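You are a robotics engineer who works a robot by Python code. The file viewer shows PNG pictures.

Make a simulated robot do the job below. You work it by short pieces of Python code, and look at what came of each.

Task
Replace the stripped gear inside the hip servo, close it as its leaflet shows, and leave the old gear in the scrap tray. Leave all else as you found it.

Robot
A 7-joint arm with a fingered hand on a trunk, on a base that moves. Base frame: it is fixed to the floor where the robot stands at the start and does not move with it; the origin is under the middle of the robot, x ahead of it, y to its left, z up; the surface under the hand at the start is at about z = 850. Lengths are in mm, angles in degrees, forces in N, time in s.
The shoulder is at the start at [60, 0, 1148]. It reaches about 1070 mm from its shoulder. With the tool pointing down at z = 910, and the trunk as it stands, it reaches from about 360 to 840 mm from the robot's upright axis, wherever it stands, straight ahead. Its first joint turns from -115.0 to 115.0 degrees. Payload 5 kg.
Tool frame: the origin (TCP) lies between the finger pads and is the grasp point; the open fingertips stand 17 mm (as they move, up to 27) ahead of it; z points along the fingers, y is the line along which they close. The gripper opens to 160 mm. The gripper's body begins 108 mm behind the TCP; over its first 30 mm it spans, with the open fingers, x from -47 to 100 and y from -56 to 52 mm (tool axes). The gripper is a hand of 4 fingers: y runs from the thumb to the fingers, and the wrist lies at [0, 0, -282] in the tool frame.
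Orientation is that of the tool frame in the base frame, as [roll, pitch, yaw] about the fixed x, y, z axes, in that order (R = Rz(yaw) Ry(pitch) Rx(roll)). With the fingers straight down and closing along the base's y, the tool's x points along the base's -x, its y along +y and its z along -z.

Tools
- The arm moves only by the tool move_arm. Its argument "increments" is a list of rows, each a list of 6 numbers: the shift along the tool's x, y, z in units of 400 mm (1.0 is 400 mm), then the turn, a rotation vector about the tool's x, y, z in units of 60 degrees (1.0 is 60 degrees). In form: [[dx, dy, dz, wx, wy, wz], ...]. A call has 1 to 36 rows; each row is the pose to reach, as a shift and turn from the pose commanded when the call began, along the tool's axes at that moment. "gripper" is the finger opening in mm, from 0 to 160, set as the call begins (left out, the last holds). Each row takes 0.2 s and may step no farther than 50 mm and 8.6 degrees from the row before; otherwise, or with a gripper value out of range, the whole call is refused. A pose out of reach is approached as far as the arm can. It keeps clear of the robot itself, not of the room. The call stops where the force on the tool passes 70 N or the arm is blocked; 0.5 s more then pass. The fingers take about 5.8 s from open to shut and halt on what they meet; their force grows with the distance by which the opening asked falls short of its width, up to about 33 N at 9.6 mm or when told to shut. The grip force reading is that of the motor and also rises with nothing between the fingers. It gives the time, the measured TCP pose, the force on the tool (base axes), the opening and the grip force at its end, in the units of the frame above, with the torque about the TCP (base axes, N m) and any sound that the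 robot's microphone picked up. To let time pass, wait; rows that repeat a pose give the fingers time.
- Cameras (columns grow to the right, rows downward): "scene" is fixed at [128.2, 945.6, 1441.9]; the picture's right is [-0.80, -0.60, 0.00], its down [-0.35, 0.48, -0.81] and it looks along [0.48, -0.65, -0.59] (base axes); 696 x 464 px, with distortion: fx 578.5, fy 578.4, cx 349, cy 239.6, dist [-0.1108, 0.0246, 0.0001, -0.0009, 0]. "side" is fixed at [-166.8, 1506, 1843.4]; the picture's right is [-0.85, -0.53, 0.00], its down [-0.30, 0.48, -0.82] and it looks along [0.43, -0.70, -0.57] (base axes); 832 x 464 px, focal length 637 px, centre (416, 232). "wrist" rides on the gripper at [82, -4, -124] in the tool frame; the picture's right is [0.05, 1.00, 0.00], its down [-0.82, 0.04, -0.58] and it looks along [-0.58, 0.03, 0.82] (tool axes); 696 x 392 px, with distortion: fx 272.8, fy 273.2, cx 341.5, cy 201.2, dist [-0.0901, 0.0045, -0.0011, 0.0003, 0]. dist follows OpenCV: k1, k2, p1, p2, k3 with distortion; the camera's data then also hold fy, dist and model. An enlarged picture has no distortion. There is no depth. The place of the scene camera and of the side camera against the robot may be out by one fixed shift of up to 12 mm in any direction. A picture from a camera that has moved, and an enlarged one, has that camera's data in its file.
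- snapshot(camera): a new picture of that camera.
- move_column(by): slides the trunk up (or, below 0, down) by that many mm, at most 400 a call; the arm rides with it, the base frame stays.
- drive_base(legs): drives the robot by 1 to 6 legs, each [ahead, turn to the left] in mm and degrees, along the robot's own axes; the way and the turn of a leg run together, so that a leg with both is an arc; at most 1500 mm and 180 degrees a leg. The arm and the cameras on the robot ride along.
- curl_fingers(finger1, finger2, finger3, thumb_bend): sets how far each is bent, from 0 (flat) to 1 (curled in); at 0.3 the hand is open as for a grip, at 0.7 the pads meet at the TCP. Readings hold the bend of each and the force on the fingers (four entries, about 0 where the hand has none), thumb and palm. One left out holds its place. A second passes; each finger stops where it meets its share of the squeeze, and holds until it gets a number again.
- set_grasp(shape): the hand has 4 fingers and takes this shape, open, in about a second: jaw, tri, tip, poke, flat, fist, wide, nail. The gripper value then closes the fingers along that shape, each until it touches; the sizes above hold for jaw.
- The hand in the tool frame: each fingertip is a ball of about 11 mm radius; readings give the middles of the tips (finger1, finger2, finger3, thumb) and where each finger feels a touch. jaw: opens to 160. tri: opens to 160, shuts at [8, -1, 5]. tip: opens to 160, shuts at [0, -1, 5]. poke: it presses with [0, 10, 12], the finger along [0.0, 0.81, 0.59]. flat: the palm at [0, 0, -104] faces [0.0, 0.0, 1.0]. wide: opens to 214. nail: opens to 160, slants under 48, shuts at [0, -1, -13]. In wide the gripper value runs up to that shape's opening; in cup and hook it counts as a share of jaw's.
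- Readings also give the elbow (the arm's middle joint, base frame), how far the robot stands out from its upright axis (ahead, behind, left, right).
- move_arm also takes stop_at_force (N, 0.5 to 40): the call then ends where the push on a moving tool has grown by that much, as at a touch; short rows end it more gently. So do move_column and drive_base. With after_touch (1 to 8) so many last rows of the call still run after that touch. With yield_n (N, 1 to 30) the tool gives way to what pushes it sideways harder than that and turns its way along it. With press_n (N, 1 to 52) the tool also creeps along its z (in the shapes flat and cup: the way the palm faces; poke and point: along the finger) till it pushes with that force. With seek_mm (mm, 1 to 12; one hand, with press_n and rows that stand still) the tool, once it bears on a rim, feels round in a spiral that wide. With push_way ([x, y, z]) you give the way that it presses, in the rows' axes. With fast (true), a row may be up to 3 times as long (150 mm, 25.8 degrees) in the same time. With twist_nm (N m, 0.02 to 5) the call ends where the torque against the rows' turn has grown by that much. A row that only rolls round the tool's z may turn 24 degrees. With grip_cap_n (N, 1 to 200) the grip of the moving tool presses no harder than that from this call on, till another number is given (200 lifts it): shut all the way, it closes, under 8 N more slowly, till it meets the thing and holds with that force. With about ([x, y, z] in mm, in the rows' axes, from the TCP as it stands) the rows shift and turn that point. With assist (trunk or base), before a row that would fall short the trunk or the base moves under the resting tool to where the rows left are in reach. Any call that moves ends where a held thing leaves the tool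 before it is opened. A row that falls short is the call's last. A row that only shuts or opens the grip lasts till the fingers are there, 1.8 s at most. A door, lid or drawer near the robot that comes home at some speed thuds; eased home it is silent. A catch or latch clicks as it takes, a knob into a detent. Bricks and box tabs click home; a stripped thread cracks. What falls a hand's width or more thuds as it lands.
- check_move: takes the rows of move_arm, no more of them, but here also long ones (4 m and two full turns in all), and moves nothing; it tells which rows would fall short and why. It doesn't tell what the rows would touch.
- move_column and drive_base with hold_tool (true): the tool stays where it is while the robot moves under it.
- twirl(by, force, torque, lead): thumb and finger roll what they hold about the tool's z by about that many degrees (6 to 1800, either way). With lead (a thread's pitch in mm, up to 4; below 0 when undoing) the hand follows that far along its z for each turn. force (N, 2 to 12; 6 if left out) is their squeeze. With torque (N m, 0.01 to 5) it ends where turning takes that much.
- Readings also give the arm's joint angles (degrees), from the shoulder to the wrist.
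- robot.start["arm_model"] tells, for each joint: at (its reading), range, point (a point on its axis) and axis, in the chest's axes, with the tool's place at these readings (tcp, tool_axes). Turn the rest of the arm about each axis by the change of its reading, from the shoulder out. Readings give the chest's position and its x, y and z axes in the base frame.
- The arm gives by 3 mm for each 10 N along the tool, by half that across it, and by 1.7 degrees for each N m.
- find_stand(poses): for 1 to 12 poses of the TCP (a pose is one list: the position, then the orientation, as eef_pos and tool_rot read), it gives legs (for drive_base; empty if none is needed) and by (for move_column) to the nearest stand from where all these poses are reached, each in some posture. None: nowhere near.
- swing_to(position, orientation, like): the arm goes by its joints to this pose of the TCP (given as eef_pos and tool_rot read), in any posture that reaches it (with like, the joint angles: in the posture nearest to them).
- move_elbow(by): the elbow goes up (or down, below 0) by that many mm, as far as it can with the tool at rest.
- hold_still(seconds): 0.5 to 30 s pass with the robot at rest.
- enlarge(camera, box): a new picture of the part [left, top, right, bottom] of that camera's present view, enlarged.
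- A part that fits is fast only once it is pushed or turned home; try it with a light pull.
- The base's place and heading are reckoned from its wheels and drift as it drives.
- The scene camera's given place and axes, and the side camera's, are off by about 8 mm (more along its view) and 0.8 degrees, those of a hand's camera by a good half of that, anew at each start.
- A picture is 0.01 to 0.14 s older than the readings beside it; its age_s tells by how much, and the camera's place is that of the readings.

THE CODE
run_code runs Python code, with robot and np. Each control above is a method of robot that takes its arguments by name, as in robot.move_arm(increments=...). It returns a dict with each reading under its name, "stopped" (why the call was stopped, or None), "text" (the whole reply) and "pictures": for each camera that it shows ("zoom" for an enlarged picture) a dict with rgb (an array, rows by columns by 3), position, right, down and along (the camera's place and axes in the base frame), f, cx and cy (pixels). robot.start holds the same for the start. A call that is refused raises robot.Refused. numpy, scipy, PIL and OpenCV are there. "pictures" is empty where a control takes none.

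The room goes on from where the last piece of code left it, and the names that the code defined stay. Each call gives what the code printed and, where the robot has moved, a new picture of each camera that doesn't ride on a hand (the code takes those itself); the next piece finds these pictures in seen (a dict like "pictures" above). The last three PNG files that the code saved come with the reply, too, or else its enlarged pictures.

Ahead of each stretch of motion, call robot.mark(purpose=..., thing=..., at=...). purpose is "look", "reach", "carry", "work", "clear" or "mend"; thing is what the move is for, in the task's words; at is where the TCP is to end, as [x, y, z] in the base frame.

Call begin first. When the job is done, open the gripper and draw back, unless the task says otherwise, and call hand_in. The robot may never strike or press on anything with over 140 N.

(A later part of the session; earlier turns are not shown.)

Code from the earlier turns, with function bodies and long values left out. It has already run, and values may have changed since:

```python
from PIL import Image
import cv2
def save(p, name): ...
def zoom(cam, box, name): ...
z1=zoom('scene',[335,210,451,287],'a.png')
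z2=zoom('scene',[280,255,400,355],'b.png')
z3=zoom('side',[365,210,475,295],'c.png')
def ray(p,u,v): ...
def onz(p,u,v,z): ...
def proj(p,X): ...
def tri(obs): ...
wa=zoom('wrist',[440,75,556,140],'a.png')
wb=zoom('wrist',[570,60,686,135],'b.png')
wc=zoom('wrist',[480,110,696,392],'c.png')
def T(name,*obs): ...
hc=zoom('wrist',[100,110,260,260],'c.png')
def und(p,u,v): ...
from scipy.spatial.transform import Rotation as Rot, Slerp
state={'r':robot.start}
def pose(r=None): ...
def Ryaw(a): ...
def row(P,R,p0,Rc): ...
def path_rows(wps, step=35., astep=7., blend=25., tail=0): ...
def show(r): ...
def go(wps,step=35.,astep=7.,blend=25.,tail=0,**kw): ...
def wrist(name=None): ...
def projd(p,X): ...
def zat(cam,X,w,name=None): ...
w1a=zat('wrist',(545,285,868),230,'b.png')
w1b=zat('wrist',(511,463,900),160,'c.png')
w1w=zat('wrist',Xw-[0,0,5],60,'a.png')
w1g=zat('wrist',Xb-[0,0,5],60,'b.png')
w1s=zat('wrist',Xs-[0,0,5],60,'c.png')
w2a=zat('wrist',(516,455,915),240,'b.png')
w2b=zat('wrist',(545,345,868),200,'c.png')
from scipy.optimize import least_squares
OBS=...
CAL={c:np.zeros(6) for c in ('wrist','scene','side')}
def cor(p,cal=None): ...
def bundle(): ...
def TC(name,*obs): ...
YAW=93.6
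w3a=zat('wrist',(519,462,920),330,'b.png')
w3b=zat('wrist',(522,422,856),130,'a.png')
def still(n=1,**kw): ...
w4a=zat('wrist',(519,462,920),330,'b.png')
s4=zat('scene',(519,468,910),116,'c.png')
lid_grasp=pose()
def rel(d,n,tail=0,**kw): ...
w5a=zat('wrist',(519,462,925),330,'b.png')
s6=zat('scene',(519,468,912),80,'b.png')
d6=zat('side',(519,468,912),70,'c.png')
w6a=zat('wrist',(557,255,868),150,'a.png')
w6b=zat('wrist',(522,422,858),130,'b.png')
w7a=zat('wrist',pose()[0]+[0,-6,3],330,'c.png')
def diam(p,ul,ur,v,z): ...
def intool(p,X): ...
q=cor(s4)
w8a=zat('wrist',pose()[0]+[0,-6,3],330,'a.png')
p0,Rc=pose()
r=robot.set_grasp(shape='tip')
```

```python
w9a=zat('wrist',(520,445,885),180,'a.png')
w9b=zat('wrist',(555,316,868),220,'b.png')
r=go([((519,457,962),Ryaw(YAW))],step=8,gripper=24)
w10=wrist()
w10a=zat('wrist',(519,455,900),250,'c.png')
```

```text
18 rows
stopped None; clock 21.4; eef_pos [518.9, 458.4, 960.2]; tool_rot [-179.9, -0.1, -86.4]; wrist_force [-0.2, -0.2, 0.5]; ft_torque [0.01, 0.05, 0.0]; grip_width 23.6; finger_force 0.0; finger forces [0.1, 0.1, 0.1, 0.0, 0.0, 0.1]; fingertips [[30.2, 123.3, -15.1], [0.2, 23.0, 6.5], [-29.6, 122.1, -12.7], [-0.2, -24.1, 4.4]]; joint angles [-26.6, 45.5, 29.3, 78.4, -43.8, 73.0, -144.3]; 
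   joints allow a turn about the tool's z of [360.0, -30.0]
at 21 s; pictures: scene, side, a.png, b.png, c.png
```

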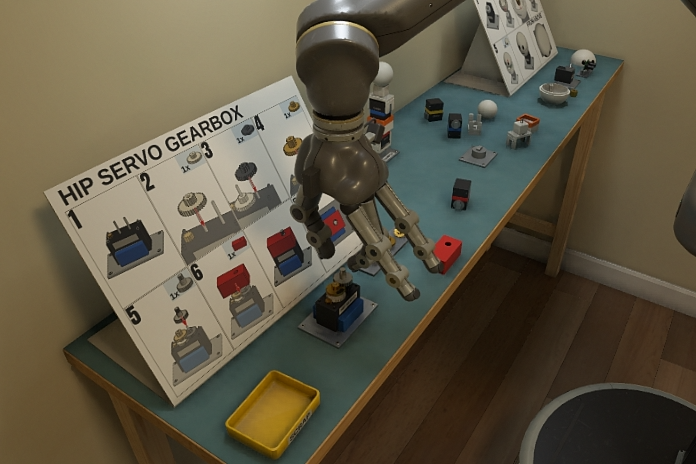

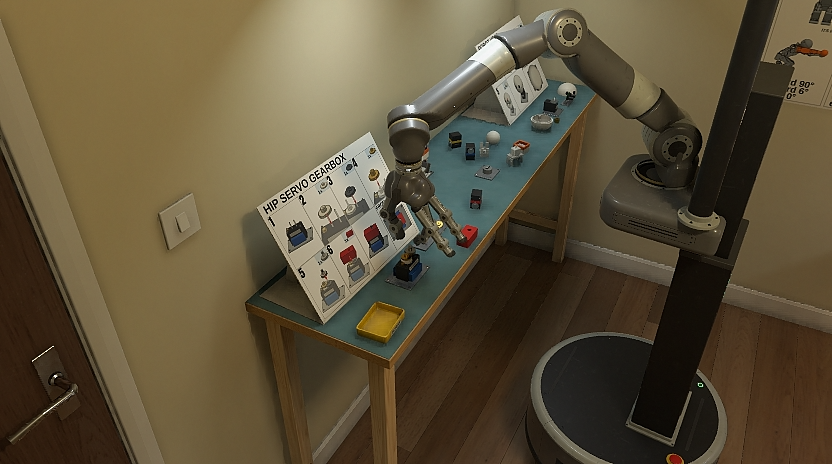

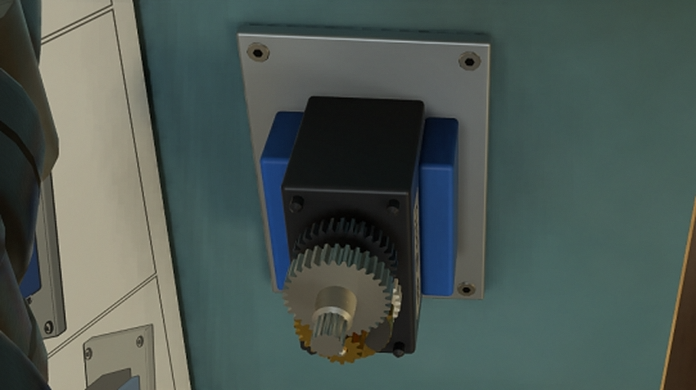

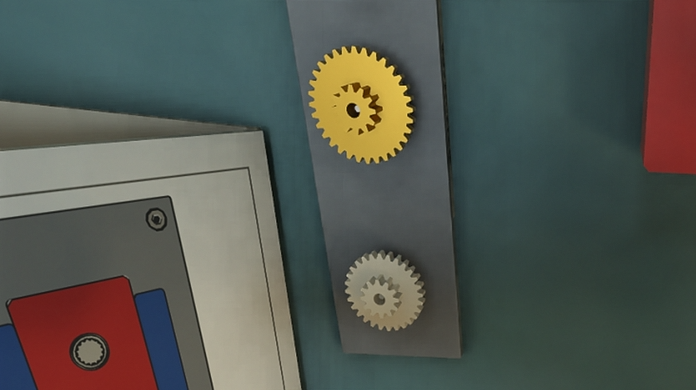

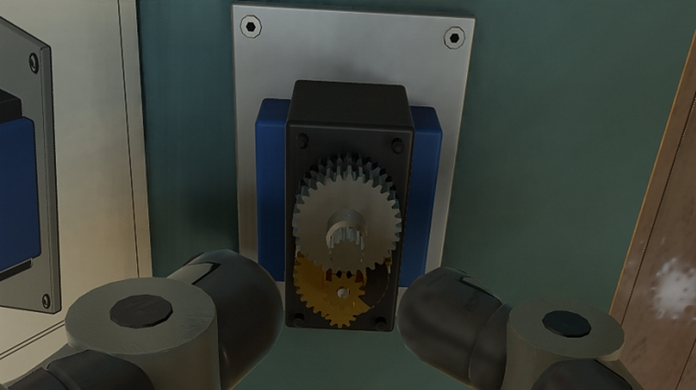

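```python
def bright(p,name,g=0.6,scale=1):
    im=(255*(p['rgb']/255.)**g).astype(np.uint8)
    if scale!=1: im=cv2.resize(im,None,fx=scale,fy=scale,interpolation=cv2.INTER_CUBIC)
    Image.fromarray(im).save(name)
w10b=zat('wrist',(519,464,915),130); bright(w10b,'a.png')
s10=zat('scene',(519,468,912),80); bright(s10,'b.png')
s10b=zat('scene',(519,460,950),100); bright(s10b,'c.png')
```

```text
at 21 s; pictures: a.png, b.png, c.png
```

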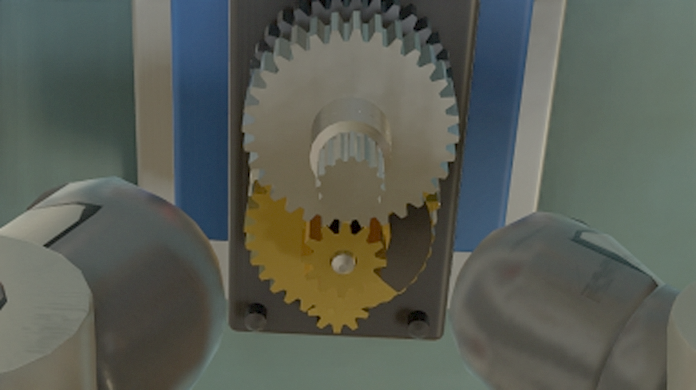

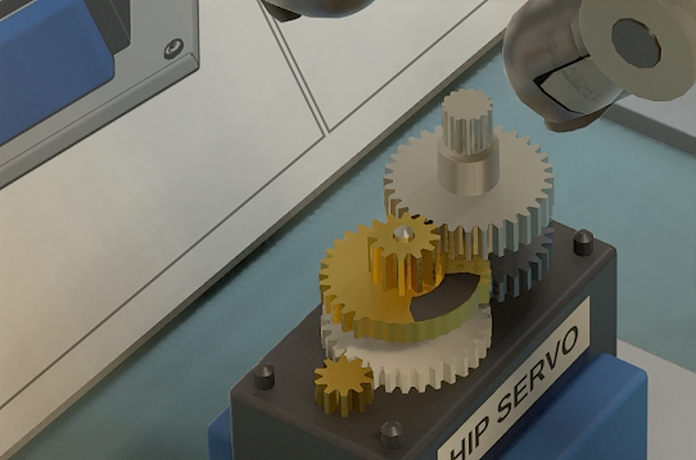

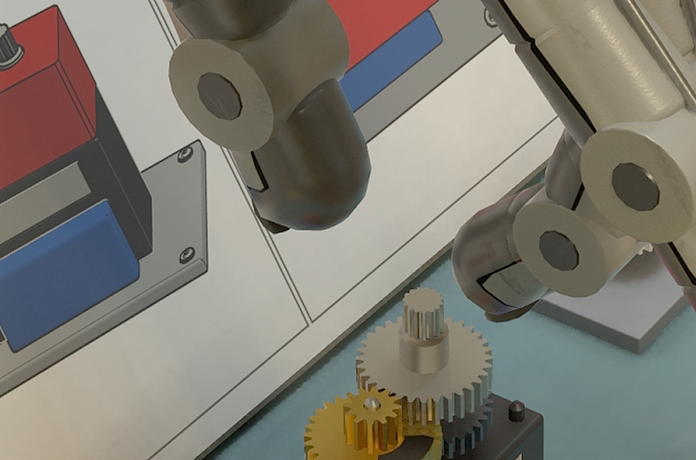

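```python
OBS['S1']+=[(w9a,258,52),(w10a,250.5,26)]
OBS['S2']+=[(w9a,469,61.5),(w10a,454,37.5)]
OBS['S3']+=[(w9a,466,290)]
OBS['shaft']+=[(w10b,350,187)]
OBS['brass']+=[(w9b,353,110.5)]
OBS['white']+=[(w9b,379.5,299)]
OBS['pinA']=[(w10b,343,265),(w10a,342,294),(s6,403.5,229),(d6,469,209)]
OBS['d1']=[(w10b,255,320),(s6,263,368),(d6,363,324)]
OBS['d2']=[(w10b,418,328),(s6,392,427),(d6,472,362)]
OBS['d3']=[(w10a,398,148),(w9a,393,209),(s6,584,234),(d6,601,214)]
def key(p): return tuple(np.round(p['pose'][0],2))+tuple(np.round(p['pose'][1].ravel(),4))
NU={}
def cor(p,cal=None,nu=None):
    c=(cal or CAL)[p['cam']]
    M=np.array([p['right'],p['down'],p['along']],float).T
    M2=M@Rot.from_rotvec(c[3:],degrees=True).as_matrix()
    pos=np.array(p['position'])+M@c[:3]
    nu=NU if nu is None else nu
    if p['cam']=='wrist' and key(p) in nu:
        n=nu[key(p)];E=Rot.from_rotvec(n[3:],degrees=True).as_matrix();P=p['pose'][0]
        pos=P+n[:3]+E@(pos-P);M2=E@M2
    q=dict(p);q['position']=pos;q['right'],q['down'],q['along']=M2.T
    return q
OBS['tbl']=[(w6b,545,131),(z2,523,236)]
CONS=[lambda P,nu:(P['tbl'][2]-850)/0.7,
      lambda P,nu:((lid_grasp[1].T@((P['S1']+P['S2']+P['S3']+P['S4'])/4+[0,0,57]-lid_grasp[0]-nu[key(w4a)][:3]))[1]+0.1)/0.3]
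def bundle(verbose=True):
    names=list(OBS)
    keys=list(dict.fromkeys(key(p) for n in names for p,u,v in OBS[n] if p['cam']=='wrist'))
    X0=np.concatenate([CAL[c] for c in CAL]+[tri([(cor(p),u,v) for p,u,v in OBS[n]])[0] for n in names]+[NU.get(k,np.zeros(6)) for k in keys])
    o=18+3*len(names)
    def f(x):
        cal={c:x[6*i:6*i+6] for i,c in enumerate(CAL)};res=[];cache={}
        nu={k:x[o+6*i:o+6*i+6] for i,k in enumerate(keys)}
        P={n:x[18+3*j:21+3*j] for j,n in enumerate(names)}
        for n in names:
            for p,u,v in OBS[n]:
                if id(p) not in cache: cache[id(p)]=cor(p,cal,nu)
                res+=list((proj(cache[id(p)],P[n])-[u,v])/0.8)
        res+=[c(P,nu) for c in CONS]
        for k in keys: res+=list(nu[k]/[.25,.25,.25,.08,.08,.08])
        res+=list(cal['wrist']/[3,3,4,.4,.4,.4])+list(cal['scene']/[10,10,12,.7,.7,.7])+list(cal['side']/[10,10,12,.7,.7,.7])
        return np.array(res)
    s=least_squares(f,X0)
    sig=np.sqrt(np.diag(np.linalg.inv(s.jac.T@s.jac)))
    for i,c in enumerate(CAL): CAL[c]=s.x[6*i:6*i+6]; print(c,np.round(CAL[c],2).tolist(),np.round(sig[6*i:6*i+6],2).tolist())
    for i,k in enumerate(keys):
        NU[k]=s.x[o+6*i:o+6*i+6]
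        if verbose: print([float(a) for a in k[:3]],np.round(NU[k],2).tolist())
    P={n:s.x[18+3*j:21+3*j] for j,n in enumerate(names)}
    for j,n in enumerate(names): print(n,np.round(P[n],2).tolist(),sig[18+3*j:21+3*j],np.round(max(np.abs(proj(cor(p),P[n])-[u,v]).max() for p,u,v in OBS[n]),1))
    print('cost',2*s.cost,len(s.fun)-len(s.x))
    return P
PT=bundle()
def zon(p,X,v):
    q=cor(p);zs=np.arange(840,1000,0.05)
    vs=np.array([proj(q,(X[0],X[1],z))[1] for z in zs]);return round(float(zs[np.argmin(abs(vs-v))]),1)
print('out: collar top',zon(s6,PT['shaft'],143),'wheel top',zon(s6,PT['shaft'],176),'wheel bottom',zon(s6,PT['shaft'],204))
print('brass: pinion top',zon(s6,PT['pinA'],236),'wheel top',zon(s6,PT['pinA'],272),'wheel bottom',zon(s6,PT['pinA'],291),'white top',zon(s6,PT['pinA'],320))
for p in (w4a,w10a,w2a):
    P,R=p['pose'];print(R.T@(p['position']-P),np.round(R.T@p['along'],4).tolist(),np.round(R.T@p['right'],4).tolist())
```

```text
wrist [0.48, 0.63, 0.79, -0.26, 0.07, -0.13] [0.39, 0.65, 0.66, 0.07, 0.08, 0.07]
scene [-0.59, -2.92, 7.25, -0.09, -0.86, -0.19] [1.89, 2.49, 2.39, 0.16, 0.13, 0.12]
side [-9.03, 3.38, 7.69, 0.04, -0.16, -0.03] [3.62, 4.59, 4.76, 0.16, 0.13, 0.15]
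[540.7, 66.3, 1104.2] [0.19, -0.02, 0.05, 0.02, -0.06, -0.05]
[524.6, 300.5, 1010.5] [-0.18, 0.12, -0.17, -0.04, 0.06, 0.03]
[517.5, 463.7, 967.5] [-0.73, 0.2, -0.05, 0.06, 0.13, -0.04]
[518.4, 467.8, 917.5] [0.63, -0.31, -0.28, 0.01, -0.07, 0.01]
[480.4, 339.7, 975.3] [0.17, -0.33, 0.47, 0.01, -0.05, -0.01]
[518.9, 458.4, 960.2] [0.06, 0.19, 0.35, -0.01, -0.08, 0.02]
[460.9, 261.5, 878.1] [-0.31, 0.36, -0.22, -0.05, 0.02, 0.04]
[518.4, 467.6, 917.2] [0.15, -0.21, -0.14, 0.01, 0.01, 0.01]
S1 [551.35, 425.03, 855.19] [0.3 0.5 0.8] 1.6
S2 [491.31, 420.92, 855.65] [0.3 0.4 0.7] 1.1
S3 [485.15, 512.98, 855.53] [0.4 0.5 0.8] 0.9
S4 [544.9, 517.0, 855.74] [0.4 0.6 0.8] 0.4
shaft [519.0, 456.16, 932.37] [0.3 0.5 0.7] 1.2
white [551.6, 340.7, 872.98] [0.3 0.5 0.8] 0.5
brass [554.9, 290.7, 874.91] [0.3 0.4 0.8] 1.7
small [553.99, 256.14, 869.84] [0.3 0.4 0.8] 0.8
peg [558.15, 240.7, 869.96] [0.4 0.4 0.9] 1.2
c1 [578.94, 217.38, 855.74] [0.4 0.4 0.9] 1.3
c2 [530.21, 364.16, 854.7] [0.3 0.5 0.7] 1.8
c3 [569.37, 366.92, 854.96] [0.3 0.5 0.8] 0.7
pinA [517.88, 474.28, 919.07] [0.3 0.5 0.7] 0.8
d1 [529.04, 496.68, 899.51] [0.3 0.5 0.7] 1.0
d2 [504.04, 495.11, 899.42] [0.3 0.5 0.7] 1.1
d3 [507.48, 440.21, 900.03] [0.3 0.5 0.7] 1.8
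tbl [485.33, 415.16, 849.99] [0.3 0.5 0.7] 0.3
cost 135.94904340248436 131
out: collar top 924.3 wheel top 917.3 wheel bottom 911.4
brass: pinion top 917.6 wheel top 910.0 wheel bottom 906.0 white top 899.7
[  80.8   -3.4 -127.5] [-0.578, 0.0293, 0.8155] [0.0526, 0.9987, 0.0016]
[  81.5   -4.8 -125.1] [-0.5762, 0.0278, 0.8168] [0.0497, 0.9988, 0.0011]
[  81.4   -5.1 -125.6] [-0.5756, 0.0288, 0.8172] [0.0511, 0.9987, 0.0009]
at 21 s; pictures: none, as the robot has not moved
```

```python
for n,p in [('wa',wa),('w1a',w1a),('w2a',w2a),('w3a',w3a),('w3b',w3b),('w4a',w4a),('w5a',w5a),('w6a',w6a),('w7a',w7a),('w8a',w8a),('w9a',w9a),('w10a',w10a),('w10b',w10b)]:
    P,R=p['pose'];print(n,P,p['position'],R.T@(p['position']-P))
rr=robot.snapshot(camera='wrist'); print(rr.keys()); print(rr['text'])
```

```text
wa [ 540.7   66.3 1104.2] [ 460.3   63.  1228.3] [  80.4   -2.9 -124.1]
w1a [ 524.6  300.5 1010.5] [ 482.4  232.9 1135.7] [  79.8   -4.5 -125. ]
w2a [517.5 463.7 967.5] [ 517.8  381.9 1093. ] [  81.4   -5.1 -125.6]
w3a [518.4 467.8 917.5] [ 527.2  388.3 1045.5] [  80.8   -3.3 -127.5]
w3b [518.4 467.8 917.5] [ 527.2  388.3 1045.5] [  80.8   -3.3 -127.5]
w4a [518.4 467.6 917.2] [ 527.3  388.1 1045.2] [  80.8   -3.4 -127.5]
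w5a [518.5 467.8 932.7] [ 527.9  387.5 1057.7] [  81.4   -3.9 -124.6]
w6a [460.9 261.5 878.1] [ 472.7  179.2 1003.1] [  82.    -6.5 -125.6]
w7a [461.3 262.4 871.6] [472.6 180.2 995.4] [  81.9   -5.8 -124.4]
w8a [461.3 262.4 871.2] [472.3 180.1 995. ] [  82.    -5.7 -124.4]
w9a [480.4 339.7 975.3] [ 491.6  259.9 1099.6] [  80.8   -6.2 -124. ]
w10a [518.9 458.4 960.2] [ 528.6  377.6 1085.5] [  81.5   -4.8 -125.1]
w10b [518.9 458.4 960.2] [ 528.6  377.6 1085.5] [  81.5   -4.8 -125.1]
dict_keys(['stopped', 'text', 'taken', 'pictures'])
taken
at 21 s; pictures: none, as the robot has not moved
```

```python
allw=[wa,wb,wc,hc,w1a,w1b,w1w,w1g,w1s,w2a,w2b,w3a,w3b,w4a,w5a,w6a,w6b,w7a,w8a,w9a,w9b,w10a,w10b]
def camM(p): return Rot.from_matrix(np.array([p['right'],p['down'],p['along']],float).T).as_matrix()
MM=Rot.from_matrix([p['pose'][1].T@camM(p) for p in (wa,w1a,w2a,w3a,w5a,w6a,w7a,w9a,w10a)]).mean().as_matrix()
MP=np.array([81.6,-4.4,-124.4])
def campose(p):
    R=camM(p)@MM.T; return np.array(p['position'])-R@MP,R
for p in allw: p['read']=p['pose']; p['pose']=campose(p)
_pc={}
def pose(r=None):
    r=state['r']
    if _pc.get('r') is not r: _pc['r']=r;_pc['p']=campose(wrist())
    return _pc['p']
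lid_grasp=w4a['pose']; lid_park=w8a['pose']
NU.clear()
PT=bundle()
print(pose(),lid_grasp[0],lid_park[0])
def tips(p,name,g=0.6):
    p0,Rc=p['pose'] if p['cam']=='wrist' else pose()
    im=(255*(p['rgb']/255.)**g).astype(np.uint8).copy()
    for t,rad in zip(state['r']['fingertips'],(11,11,11,13)):
        X=p0+Rc@np.array(t); q=cor(p,nu={}); uv=proj(q,X); d=(X-q['position'])@q['along']
        cv2.circle(im,tuple(int(round(a)) for a in uv),int(rad*q['f']/d),(0,255,0),1)
    Image.fromarray(im).save(name)
tips(w10a,'a.png');tips(s10b,'b.png')
```

```text
wrist [1.05, 0.92, 0.91, -0.2, 0.09, -0.18] [0.39, 0.65, 0.66, 0.07, 0.08, 0.07]
scene [0.06, -2.46, 7.03, -0.08, -0.88, -0.27] [1.89, 2.49, 2.39, 0.16, 0.13, 0.12]
side [-8.03, 4.05, 7.6, 0.06, -0.18, -0.11] [3.62, 4.59, 4.76, 0.16, 0.13, 0.15]
[541.92, 67.61, 1103.92] [0.15, -0.08, 0.03, -0.01, -0.06, -0.04]
[525.73, 302.05, 1011.22] [-0.2, 0.04, -0.19, -0.06, 0.06, 0.03]
[518.21, 463.68, 968.64] [-0.78, 0.18, -0.06, 0.06, 0.14, -0.04]
[517.34, 468.79, 920.69] [0.58, -0.3, -0.29, 0.01, -0.05, 0.01]
[481.69, 340.54, 974.89] [0.2, -0.26, 0.47, 0.02, -0.05, -0.01]
[519.49, 458.52, 960.91] [0.04, 0.22, 0.35, -0.01, -0.06, 0.02]
[463.08, 261.35, 879.36] [-0.19, 0.4, -0.15, -0.05, 0.0, 0.03]
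[517.36, 468.57, 920.39] [0.2, -0.21, -0.14, 0.01, 0.01, 0.01]
S1 [550.7, 425.12, 855.24] [0.3 0.5 0.8] 1.5
S2 [490.67, 420.97, 855.65] [0.3 0.4 0.7] 1.1
S3 [484.42, 513.02, 855.47] [0.4 0.5 0.8] 0.9
S4 [544.16, 517.1, 855.65] [0.4 0.6 0.8] 0.5
shaft [518.36, 456.3, 932.31] [0.3 0.5 0.7] 1.1
white [551.04, 340.88, 873.03] [0.3 0.5 0.8] 0.5
brass [554.38, 290.91, 875.0] [0.3 0.4 0.8] 1.5
small [553.5, 256.38, 869.96] [0.3 0.4 0.8] 0.9
peg [557.67, 240.95, 870.09] [0.4 0.4 0.9] 1.2
c1 [578.46, 217.65, 855.9] [0.4 0.4 0.9] 1.3
c2 [529.61, 364.3, 854.74] [0.3 0.5 0.7] 1.8
c3 [568.75, 367.1, 854.98] [0.3 0.5 0.8] 0.7
pinA [517.21, 474.4, 919.01] [0.3 0.5 0.7] 0.8
d1 [528.35, 496.8, 899.43] [0.3 0.5 0.7] 1.0
d2 [503.35, 495.19, 899.35] [0.3 0.5 0.7] 1.1
d3 [506.84, 440.31, 900.0] [0.3 0.5 0.7] 1.8
tbl [484.69, 415.2, 849.99] [0.3 0.5 0.7] 0.3
cost 130.8991793517291 131
(array([519.5, 458.5, 960.9]), array([[ 0.1, -1. ,  0. ],
       [-1. , -0.1, -0. ],
       [ 0. , -0. , -1. ]])) [517.4 468.6 920.4] [462.7 262.4 871.3]
at 21 s; pictures: a.png, b.png
```

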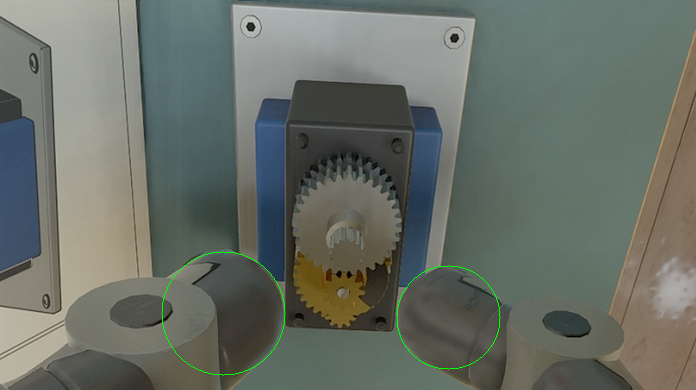

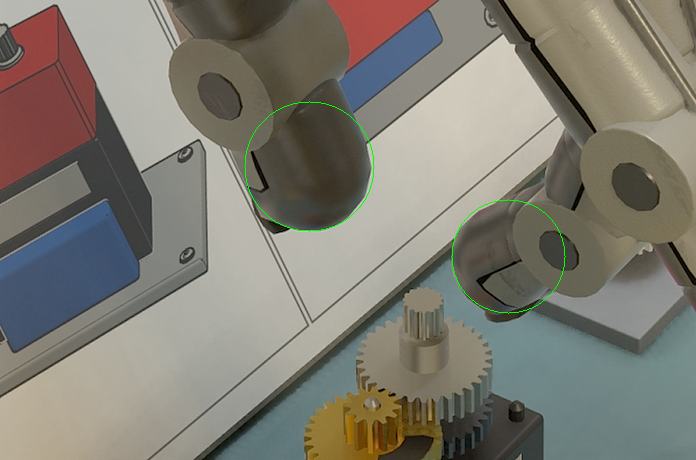

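```python
def ontool(p,u,v,axis,val,ps=None):
    P,R=ps or (p['pose'] if p['cam']=='wrist' else pose())
    o,d=ray(cor(p,nu={}),u,v);o=R.T@(o-P);d=R.T@d
    return o+d*(val-o[axis])/d[axis]
p0,Rc=pose()
n1=zat('scene',p0+Rc@[0,22,10],36); bright(n1,'a.png')
n2=zat('scene',p0+Rc@[0,-24,10],36); bright(n2,'b.png')
n3=zat('wrist',p0+Rc@[0,0,5],200); bright(n3,'c.png')
print('finger joint',ontool(s10b,560,250,0,-13),ontool(w10a,567,323,0,13))
print('thumb joint',ontool(s10b,221,96,0,-15),ontool(w10a,142,311,0,15))
```

```text
finger joint [-13.   43.2 -12.8] [ 13.   40.1 -14.4]
thumb joint [-15.  -33.6 -18. ] [ 15.  -33.5 -20.3]
at 21 s; pictures: a.png, b.png, c.png
```

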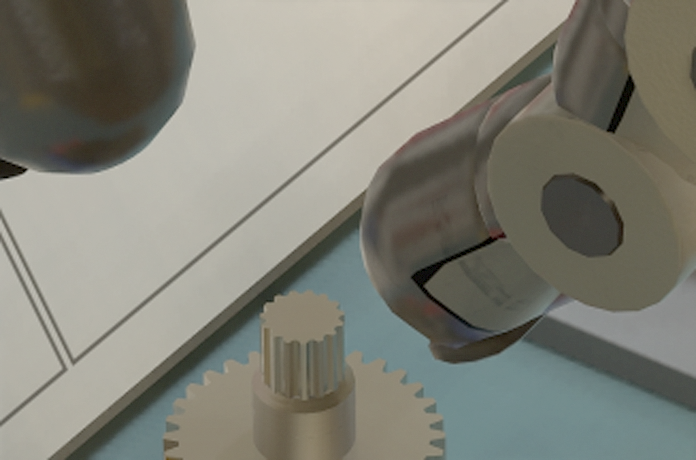

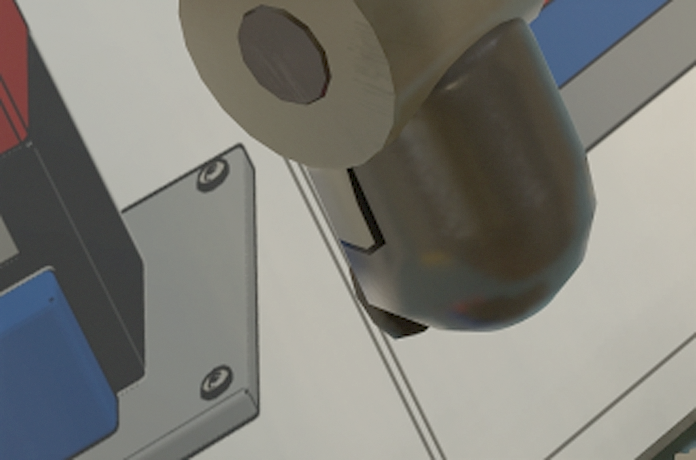

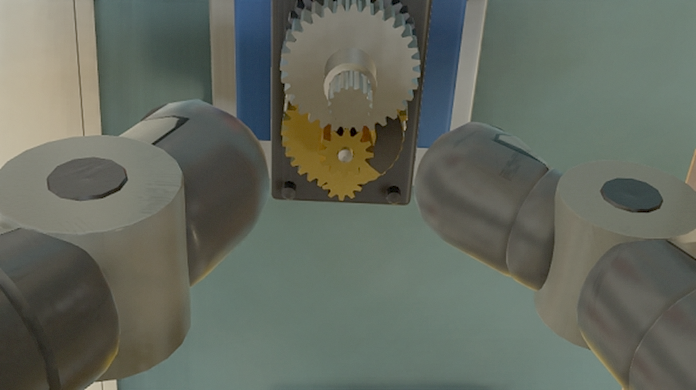

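```python
for x in (-6,-4,-2,0):
    print(x,'finger nail',ontool(n1,440,360,0,x),'thumb nail',ontool(n2,395,338,0,x))
for x in (0,2,4,6):
    print(x,'finger nail',ontool(n3,470,121,0,x),'thumb nail',ontool(n3,160,104,0,x))
# spare brass gear heights
sp=zat('scene',PT['brass']-[0,0,8],50); bright(sp,'a.png')
print({z:proj(cor(sp),(PT['brass'][0],PT['brass'][1],z)) for z in (855,860,863,865,867,870,875)})
```

```text
-6 finger nail [-6.  22.8 18.5] thumb nail [ -6.  -29.2  19.9]
-4 finger nail [-4.  21.5 20.5] thumb nail [ -4.  -30.7  21.9]
-2 finger nail [-2.  20.1 22.5] thumb nail [ -2.  -32.3  23.9]
0 finger nail [ 0.  18.8 24.5] thumb nail [  0.  -33.8  25.9]
0 finger nail [ 0.  23.9 30. ] thumb nail [  0.  -33.5  30.6]
2 finger nail [ 2.  23.2 26.1] thumb nail [  2.  -32.7  26.8]
4 finger nail [ 4.  22.5 22.3] thumb nail [  4.  -32.   22.9]
6 finger nail [ 6.  21.8 18.5] thumb nail [  6.  -31.2  19.1]
{855: array([475.9, 327.8]), 860: array([477.3, 294.5]), 863: array([478.2, 274.5]), 865: array([478.7, 261.1]), 867: array([479.3, 247.7]), 870: array([480.2, 227.4]), 875: array([481.6, 193.6])}
at 21 s; pictures: a.png
```

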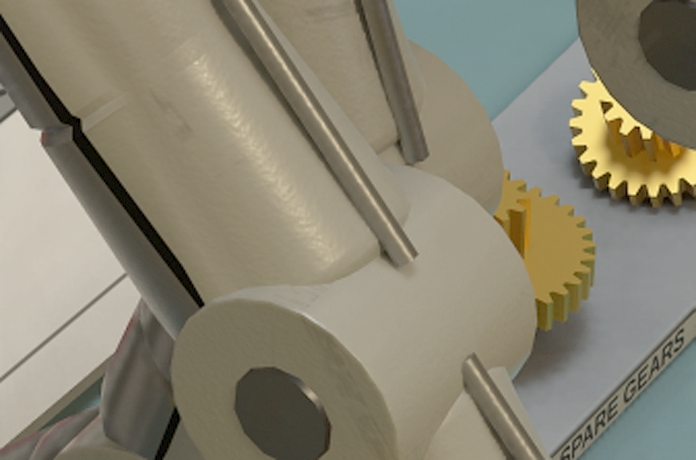

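```python
def Rg(yaw,roll=-4): return Ryaw(yaw)@Rot.from_euler('x',roll,degrees=True).as_matrix()
B=PT['shaft'].copy(); A=PT['pinA'].copy()
Rt=Rg(YAW); tgt=np.array([B[0],B[1],931.1])-Rt@[0,0,5.3]
robot.mark(purpose='reach',thing='output gear',at=[float(x) for x in tgt])
r=go([(tgt,Rt)],step=9,gripper=15)
print(tgt,pose()[0])
w11=zat('wrist',B-[0,0,8],180); tips(w11,'a.png')
s11=zat('scene',B-[0,0,8],64); tips(s11,'b.png')
P,R=pose(); print('shaft top in tool',R.T@(B-P), proj(cor(w11),B))
```

```text
5 rows
stopped None; clock 22.9; eef_pos [518.7, 455.6, 937.8]; tool_rot [176.2, 0.1, -86.3]; wrist_force [1.2, 0.2, 0.9]; ft_torque [0.01, -0.01, -0.01]; grip_width 14.9; finger_force 0.0; finger forces [0.0, 0.0, 0.1, 0.0, 0.0, 0.0]; fingertips [[29.8, 124.3, -13.8], [0.1, 18.2, 5.6], [-30.1, 123.8, -15.0], [0.4, -20.2, 3.6]]; joint angles [-25.7, 49.2, 29.7, 75.8, -42.7, 74.9, -147.3]; 
   joints allow a turn about the tool's z of [360.0, -30.0]
[518.7 456.3 936.4] [518.9 456.2 937.9]
shaft top in tool [-0.1  0.2  5.6] [344.6 216.2]
at 23 s; pictures: scene, side, a.png, b.png
```

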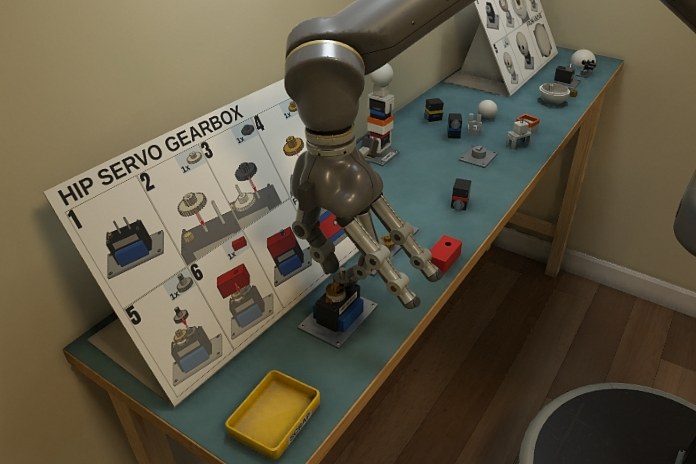

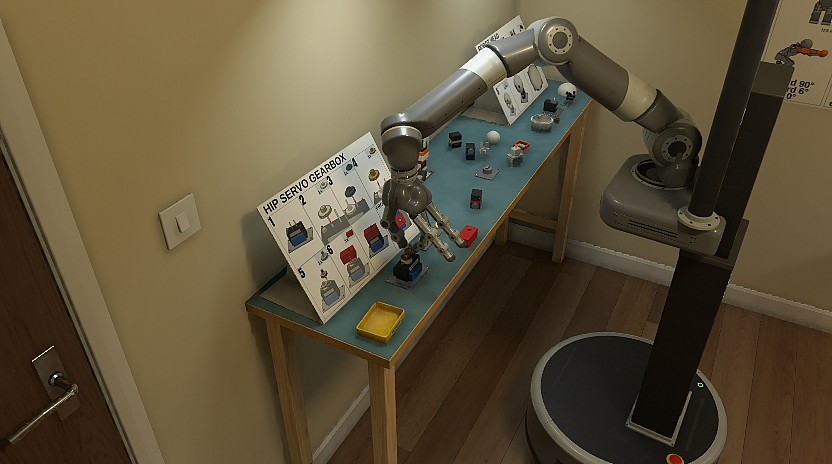

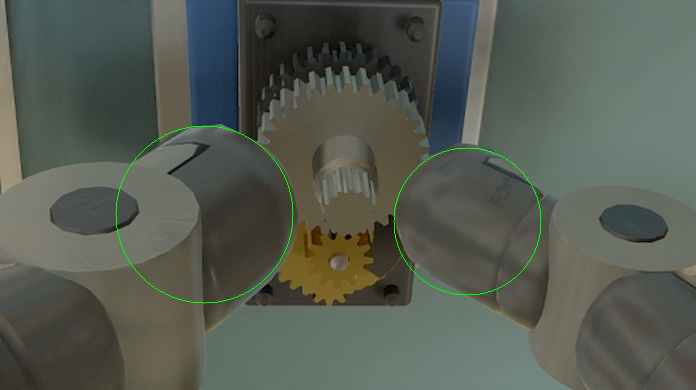

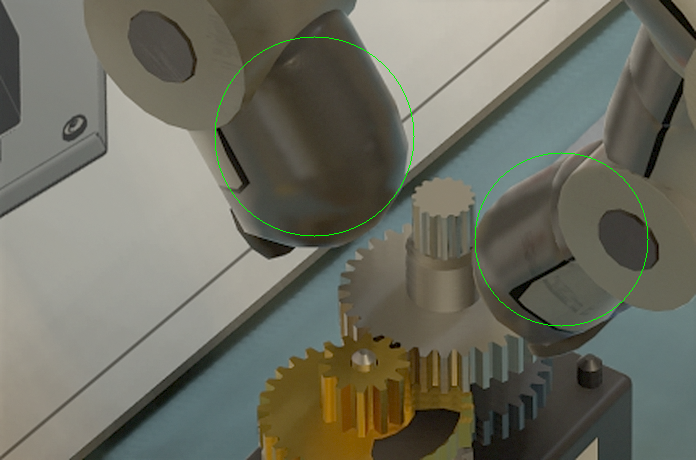

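```python
from scipy.ndimage import map_coordinates, gaussian_filter
def edgepts(p,c,rad,angs,span=14):
    im=gaussian_filter((p['rgb']/255.)**0.6,(1,1,0));out=[]
    for a in np.radians(angs):
        rs=np.arange(rad-span,rad+span,0.25);u=c[0]+rs*np.cos(a);v=c[1]+rs*np.sin(a)
        pr=np.array([map_coordinates(im[...,k],[v,u],order=1) for k in range(3)])
        g=np.linalg.norm(np.gradient(pr,axis=1),axis=0);i=np.argmax(g);out.append((u[i],v[i]))
    return np.array(out)
def pnp(p,pts,sp=0.7,sr=0.12):
    k=key(p)
    def f(n): q=cor(p,nu={k:n}); return np.r_[np.concatenate([(proj(q,PT[a] if isinstance(a,str) else a)-[u,v])/0.8 for a,u,v in pts]),n/[sp,sp,sp,sr,sr,sr]]
    s=least_squares(f,np.zeros(6));NU[k]=s.x;print('pnp',np.round(s.x,2).tolist(),np.round(s.fun[:-6]*0.8,1))
def truepose(p):
    n=NU.get(key(p),np.zeros(6));return p['pose'][0]+n[:3],Rot.from_rotvec(n[3:],degrees=True).as_matrix()@p['pose'][1]
def sphere(obs,X0,rad):
    def f(X):
        res=[]
        for p,pts in obs:
            q=cor(p)
            for u,v in pts:
                o,d=ray(q,u,v);res.append(np.linalg.norm(np.cross(X[:3]-o,d))-X[3])
        return np.r_[res,(X[3]-rad)*1]
    s=least_squares(f,np.r_[X0,rad],loss='soft_l1',f_scale=0.1);return s.x,np.std(s.fun)
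w11b=zat('wrist',B-[0,0,4],116); bright(w11b,'c.png',scale=1.5)
def dots(p,pts,name,scale=1.5):
    im=cv2.resize((255*(p['rgb']/255.)**0.6).astype(np.uint8),None,fx=scale,fy=scale,interpolation=cv2.INTER_CUBIC)
    for u,v in pts: cv2.circle(im,(int(round((u+.5)*scale-.5)),int(round((v+.5)*scale-.5))),1,(255,0,0),-1)
    Image.fromarray(im).save(name)
tw=edgepts(w11,(206,214),88,np.arange(-75,30,6),8); fw=edgepts(w11,(466,221),73,np.arange(130,265,6),8)
ts=edgepts(s11,(312,148),98,np.arange(-10,105,6),10); fs=edgepts(s11,(558,255),85,np.arange(125,215,6),8)
dots(w11,np.r_[tw,fw],'a.png');dots(s11,np.r_[ts,fs],'b.png')
pnp(w11,[('d3',416,31),('d1',263.5,299),('d2',392,299),('pinA',338,264),('shaft',348,213)])
P,R=pose()
th=sphere([(w11,tw),(s11,ts)],P+R@[0,-20,4],13);fi=sphere([(w11,fw),(s11,fs)],P+R@[0,18,6],11)
print(th,fi,(th[0]+fi[0])/2,B)
P,R=truepose(w11);print(P,R.T@(th[0][:3]-P),R.T@(fi[0][:3]-P),R.T@(B-P))
```

```text
pnp [0.49, 0.61, -0.2, -0.12, -0.05, -0.18] [ 0.8  0.5 -0.9 -0.8 -0.7 -0.6 -0.1  0.   0.5  0.7]
(array([538.5, 458.6, 931.7,  12.8]), np.float64(0.3358344045501475)) (array([500.1, 456. , 931.5,  11. ]), np.float64(0.38495955001592463)) [519.3 457.3 931.6  11.9] [518.4 456.3 932.3]
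[519.4 456.9 937.7] [ -0.5 -19.6   4.7] [-0.3 18.9  7.4] [0.5 0.7 5.4]
at 23 s; pictures: c.png, a.png, b.png
```

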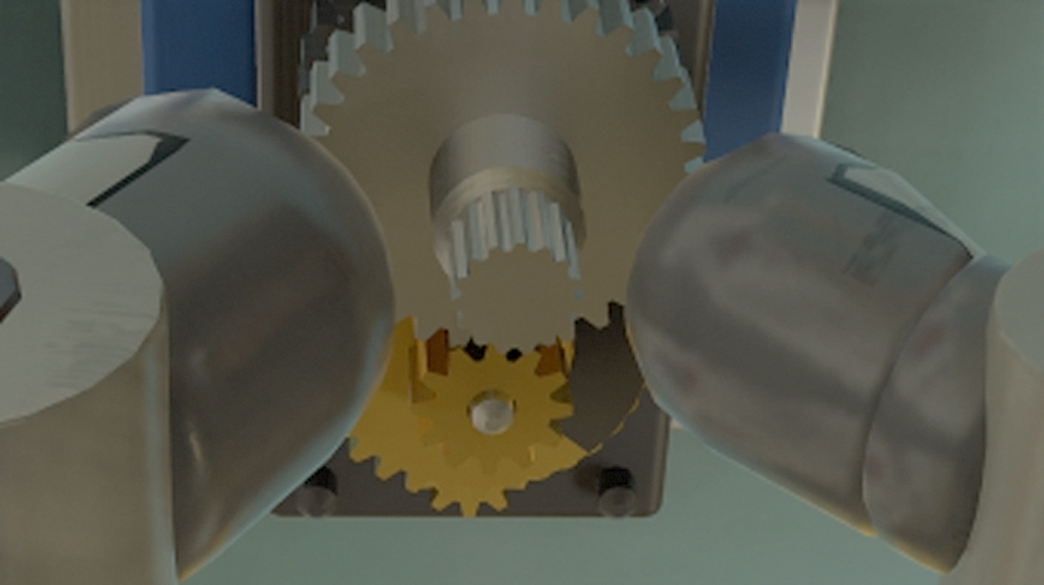

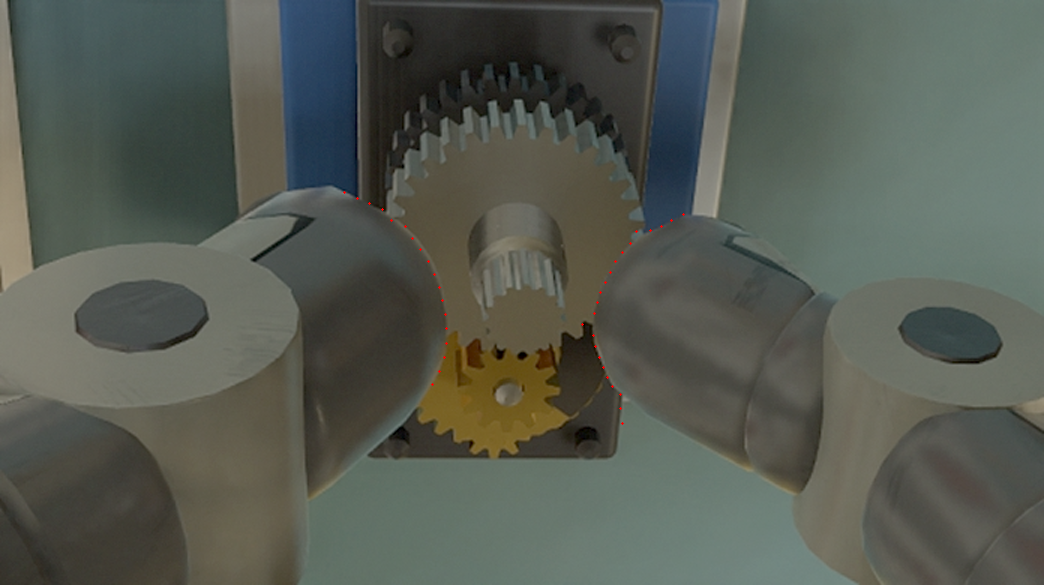

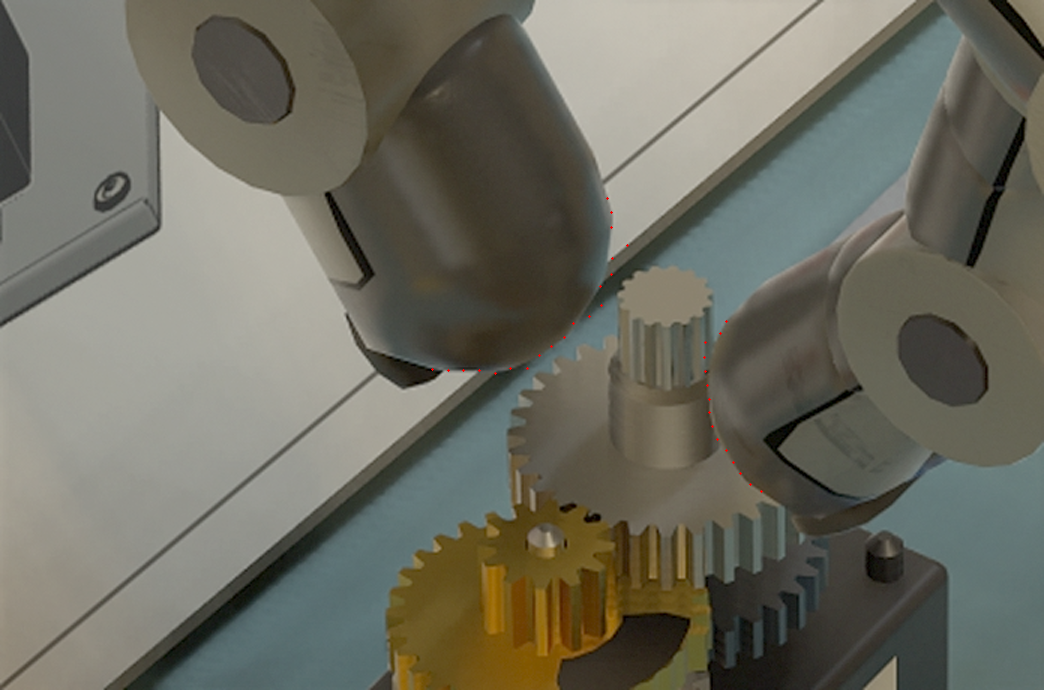

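```python
r=rel([0,-0.8,-0.8],1,tail=3,gripper=0,grip_cap_n=7)
w12=zat('wrist',B-[0,0,8],180); bright(w12,'a.png')
s12=zat('scene',B-[0,0,8],64); bright(s12,'b.png')
print(pose()[0])
```

```text
stopped None; clock 24.2; eef_pos [519.9, 456.0, 937.2]; tool_rot [176.2, 0.1, -86.3]; wrist_force [-0.6, 0.2, 0.2]; ft_torque [0.0, 0.01, 0.02]; grip_width 5.2; finger_force 7.2; finger forces [0.0, 6.4, 0.1, 0.1, 5.5, 0.0]; fingertips [[30.4, 111.9, -4.2], [0.1, 11.7, 6.1], [-30.0, 113.8, -5.7], [-0.1, -14.1, 3.8]]; joint angles [-25.6, 49.2, 29.8, 76.1, -42.7, 74.6, -147.2]; 
   mean force [-0.59, 0.05, 0.16]
   touch [None, [0.2, 3.6, 5.7], None, [0.7, -4.4, 5.3]]
   joints allow a turn about the tool's z of [360.0, -30.0]
[518.3 453.9 937.2]
at 24 s; pictures: scene, side, a.png, b.png
```

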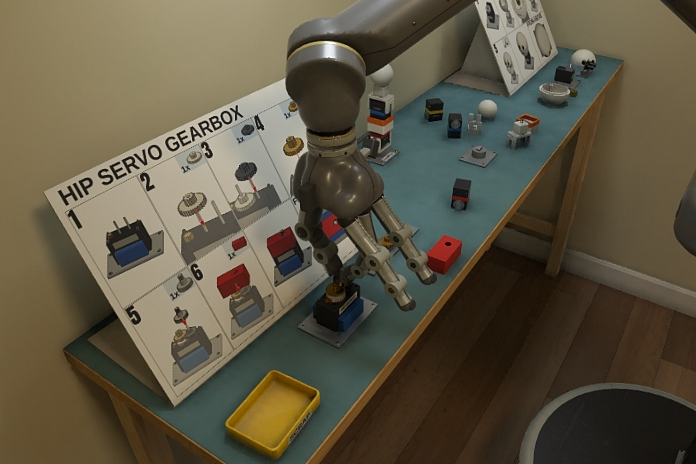

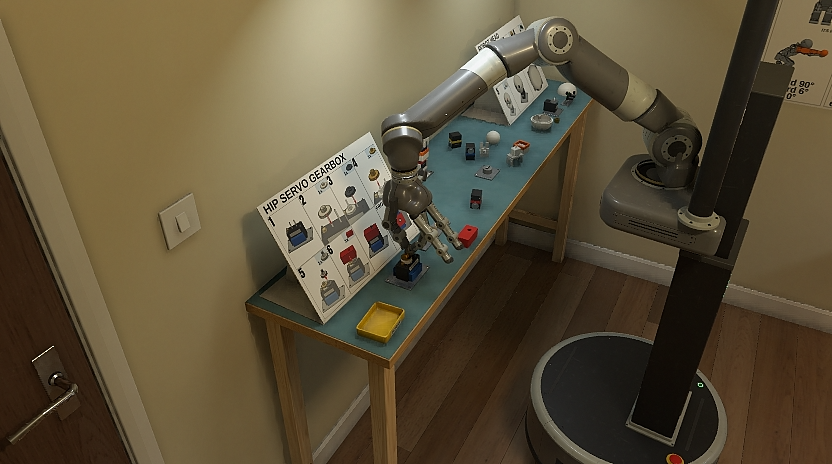

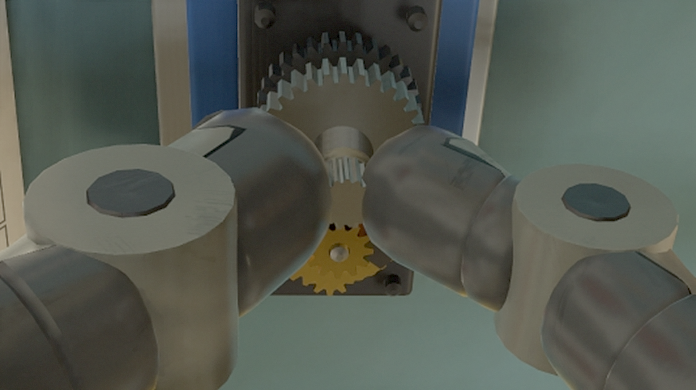

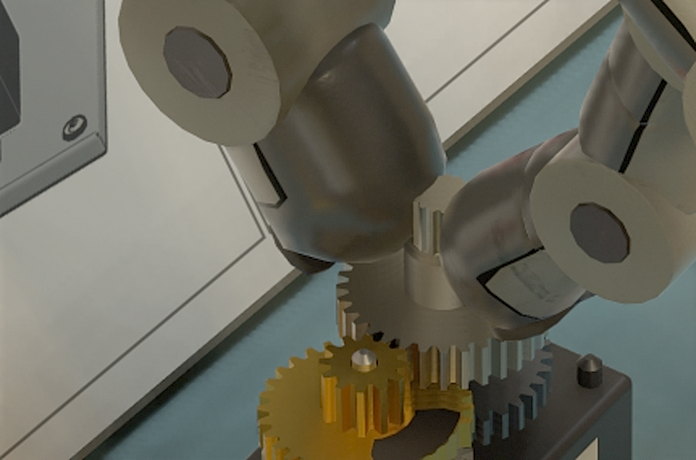

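```python
def zbox(cam,box,name=None,scale=1):
    z=robot.enlarge(camera=cam,box=box)['pictures']['zoom'];z['cam']=cam;z['pose']=campose(z) if cam=='wrist' else pose()
    if name: bright(z,name,scale=scale)
    return z
WB=[250,130,430,231]
w12b=zbox('wrist',WB)
robot.mark(purpose='carry',thing='output gear',at=[475,365,876])
r=rel([0,0,22],6,stop_at_force=6)
w13=zbox('wrist',WB,'a.png')
s13=zat('scene',B+[0,0,2],64); bright(s13,'b.png')
bright(w12b,'c.png')
print(pose()[0])
```

```text
stopped None; clock 25.7; eef_pos [518.1, 454.6, 957.8]; tool_rot [176.3, 0.2, -86.3]; wrist_force [0.0, -0.8, -0.4]; ft_torque [-0.02, -0.03, -0.02]; grip_width 4.3; finger_force 6.9; finger forces [0.0, 6.0, 0.0, 0.0, 6.0, 0.1]; fingertips [[30.5, 99.2, 2.6], [0.1, 11.7, 6.1], [-30.4, 94.2, 4.5], [-0.2, -14.4, 4.0]]; joint angles [-25.5, 47.6, 30.1, 75.4, -42.8, 77.1, -148.5]; 
   touch [None, [1.1, 3.6, 6.3], None, [0.0, -3.9, 5.5]]
   joints allow a turn about the tool's z of [360.0, -30.0]
[519.4 455.5 958.1]
at 26 s; pictures: scene, side, a.png, b.png, c.png
```

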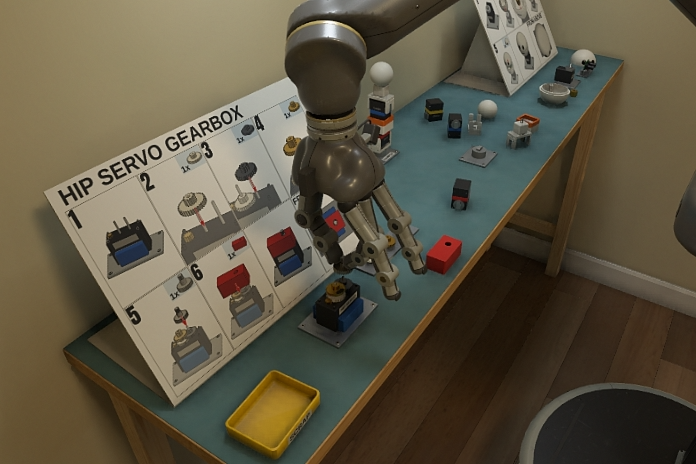

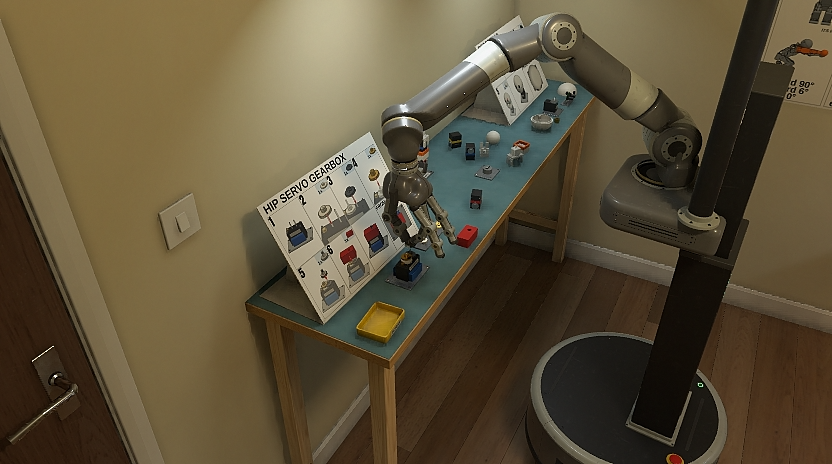

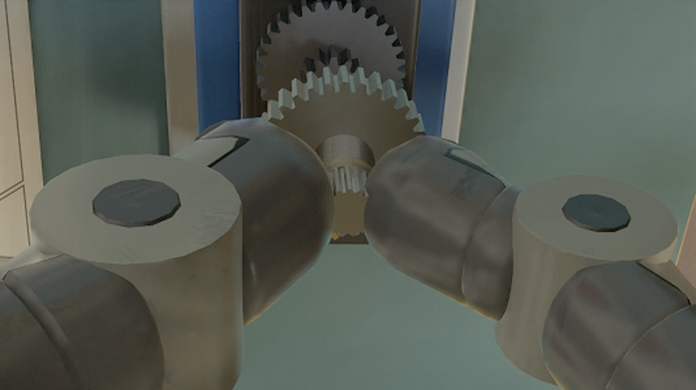

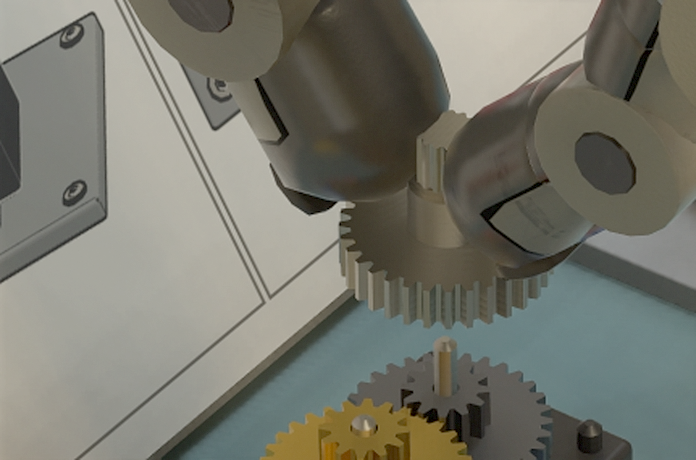

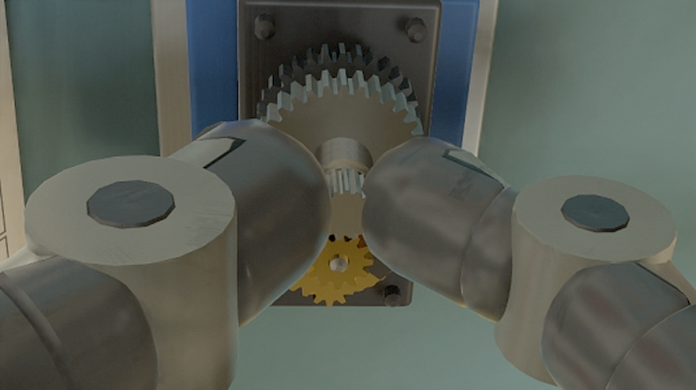

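```python
def pose(r=None):
    r=state['r']
    if _pc.get('r') is not r:
        _pc['r']=r;P,R=campose(wrist())
        R2=Rot.from_euler('xyz',r['tool_rot'],degrees=True).as_matrix()
        _pc['p']=((P+np.array(r['eef_pos']))/2,Rot.from_matrix([R,R2]).mean().as_matrix())
    return _pc['p']
_pc.clear()
p0,Rc=pose()
r=go([((476,365,950),Rc),((476,365,885),Rc)],step=22,blend=35)
w14=zbox('wrist',WB,'a.png')
s14=zat('scene',(476,365,872),64); bright(s14,'b.png')
s14b=zat('scene',(518,468,908),64); bright(s14b,'c.png',scale=1.5)
```

```text
9 rows
stopped None; clock 27.9; eef_pos [475.9, 364.0, 883.7]; tool_rot [175.5, 0.3, -86.4]; wrist_force [-0.5, 0.1, 0.1]; ft_torque [0.0, 0.0, 0.01]; grip_width 4.3; finger_force 6.8; finger forces [0.1, 5.8, 0.1, 0.0, 5.9, 0.0]; fingertips [[30.5, 99.2, 2.6], [0.1, 11.7, 6.1], [-30.4, 94.2, 4.5], [-0.2, -14.4, 4.0]]; joint angles [-16.7, 42.7, 30.8, 98.6, -38.7, 57.1, -141.4]; 
   touch [None, [1.1, 4.7, 6.0], None, [-0.2, -3.6, 5.5]]
   joints allow a turn about the tool's z of [360.0, -40.0]
at 28 s; pictures: scene, side, a.png, b.png, c.png
```

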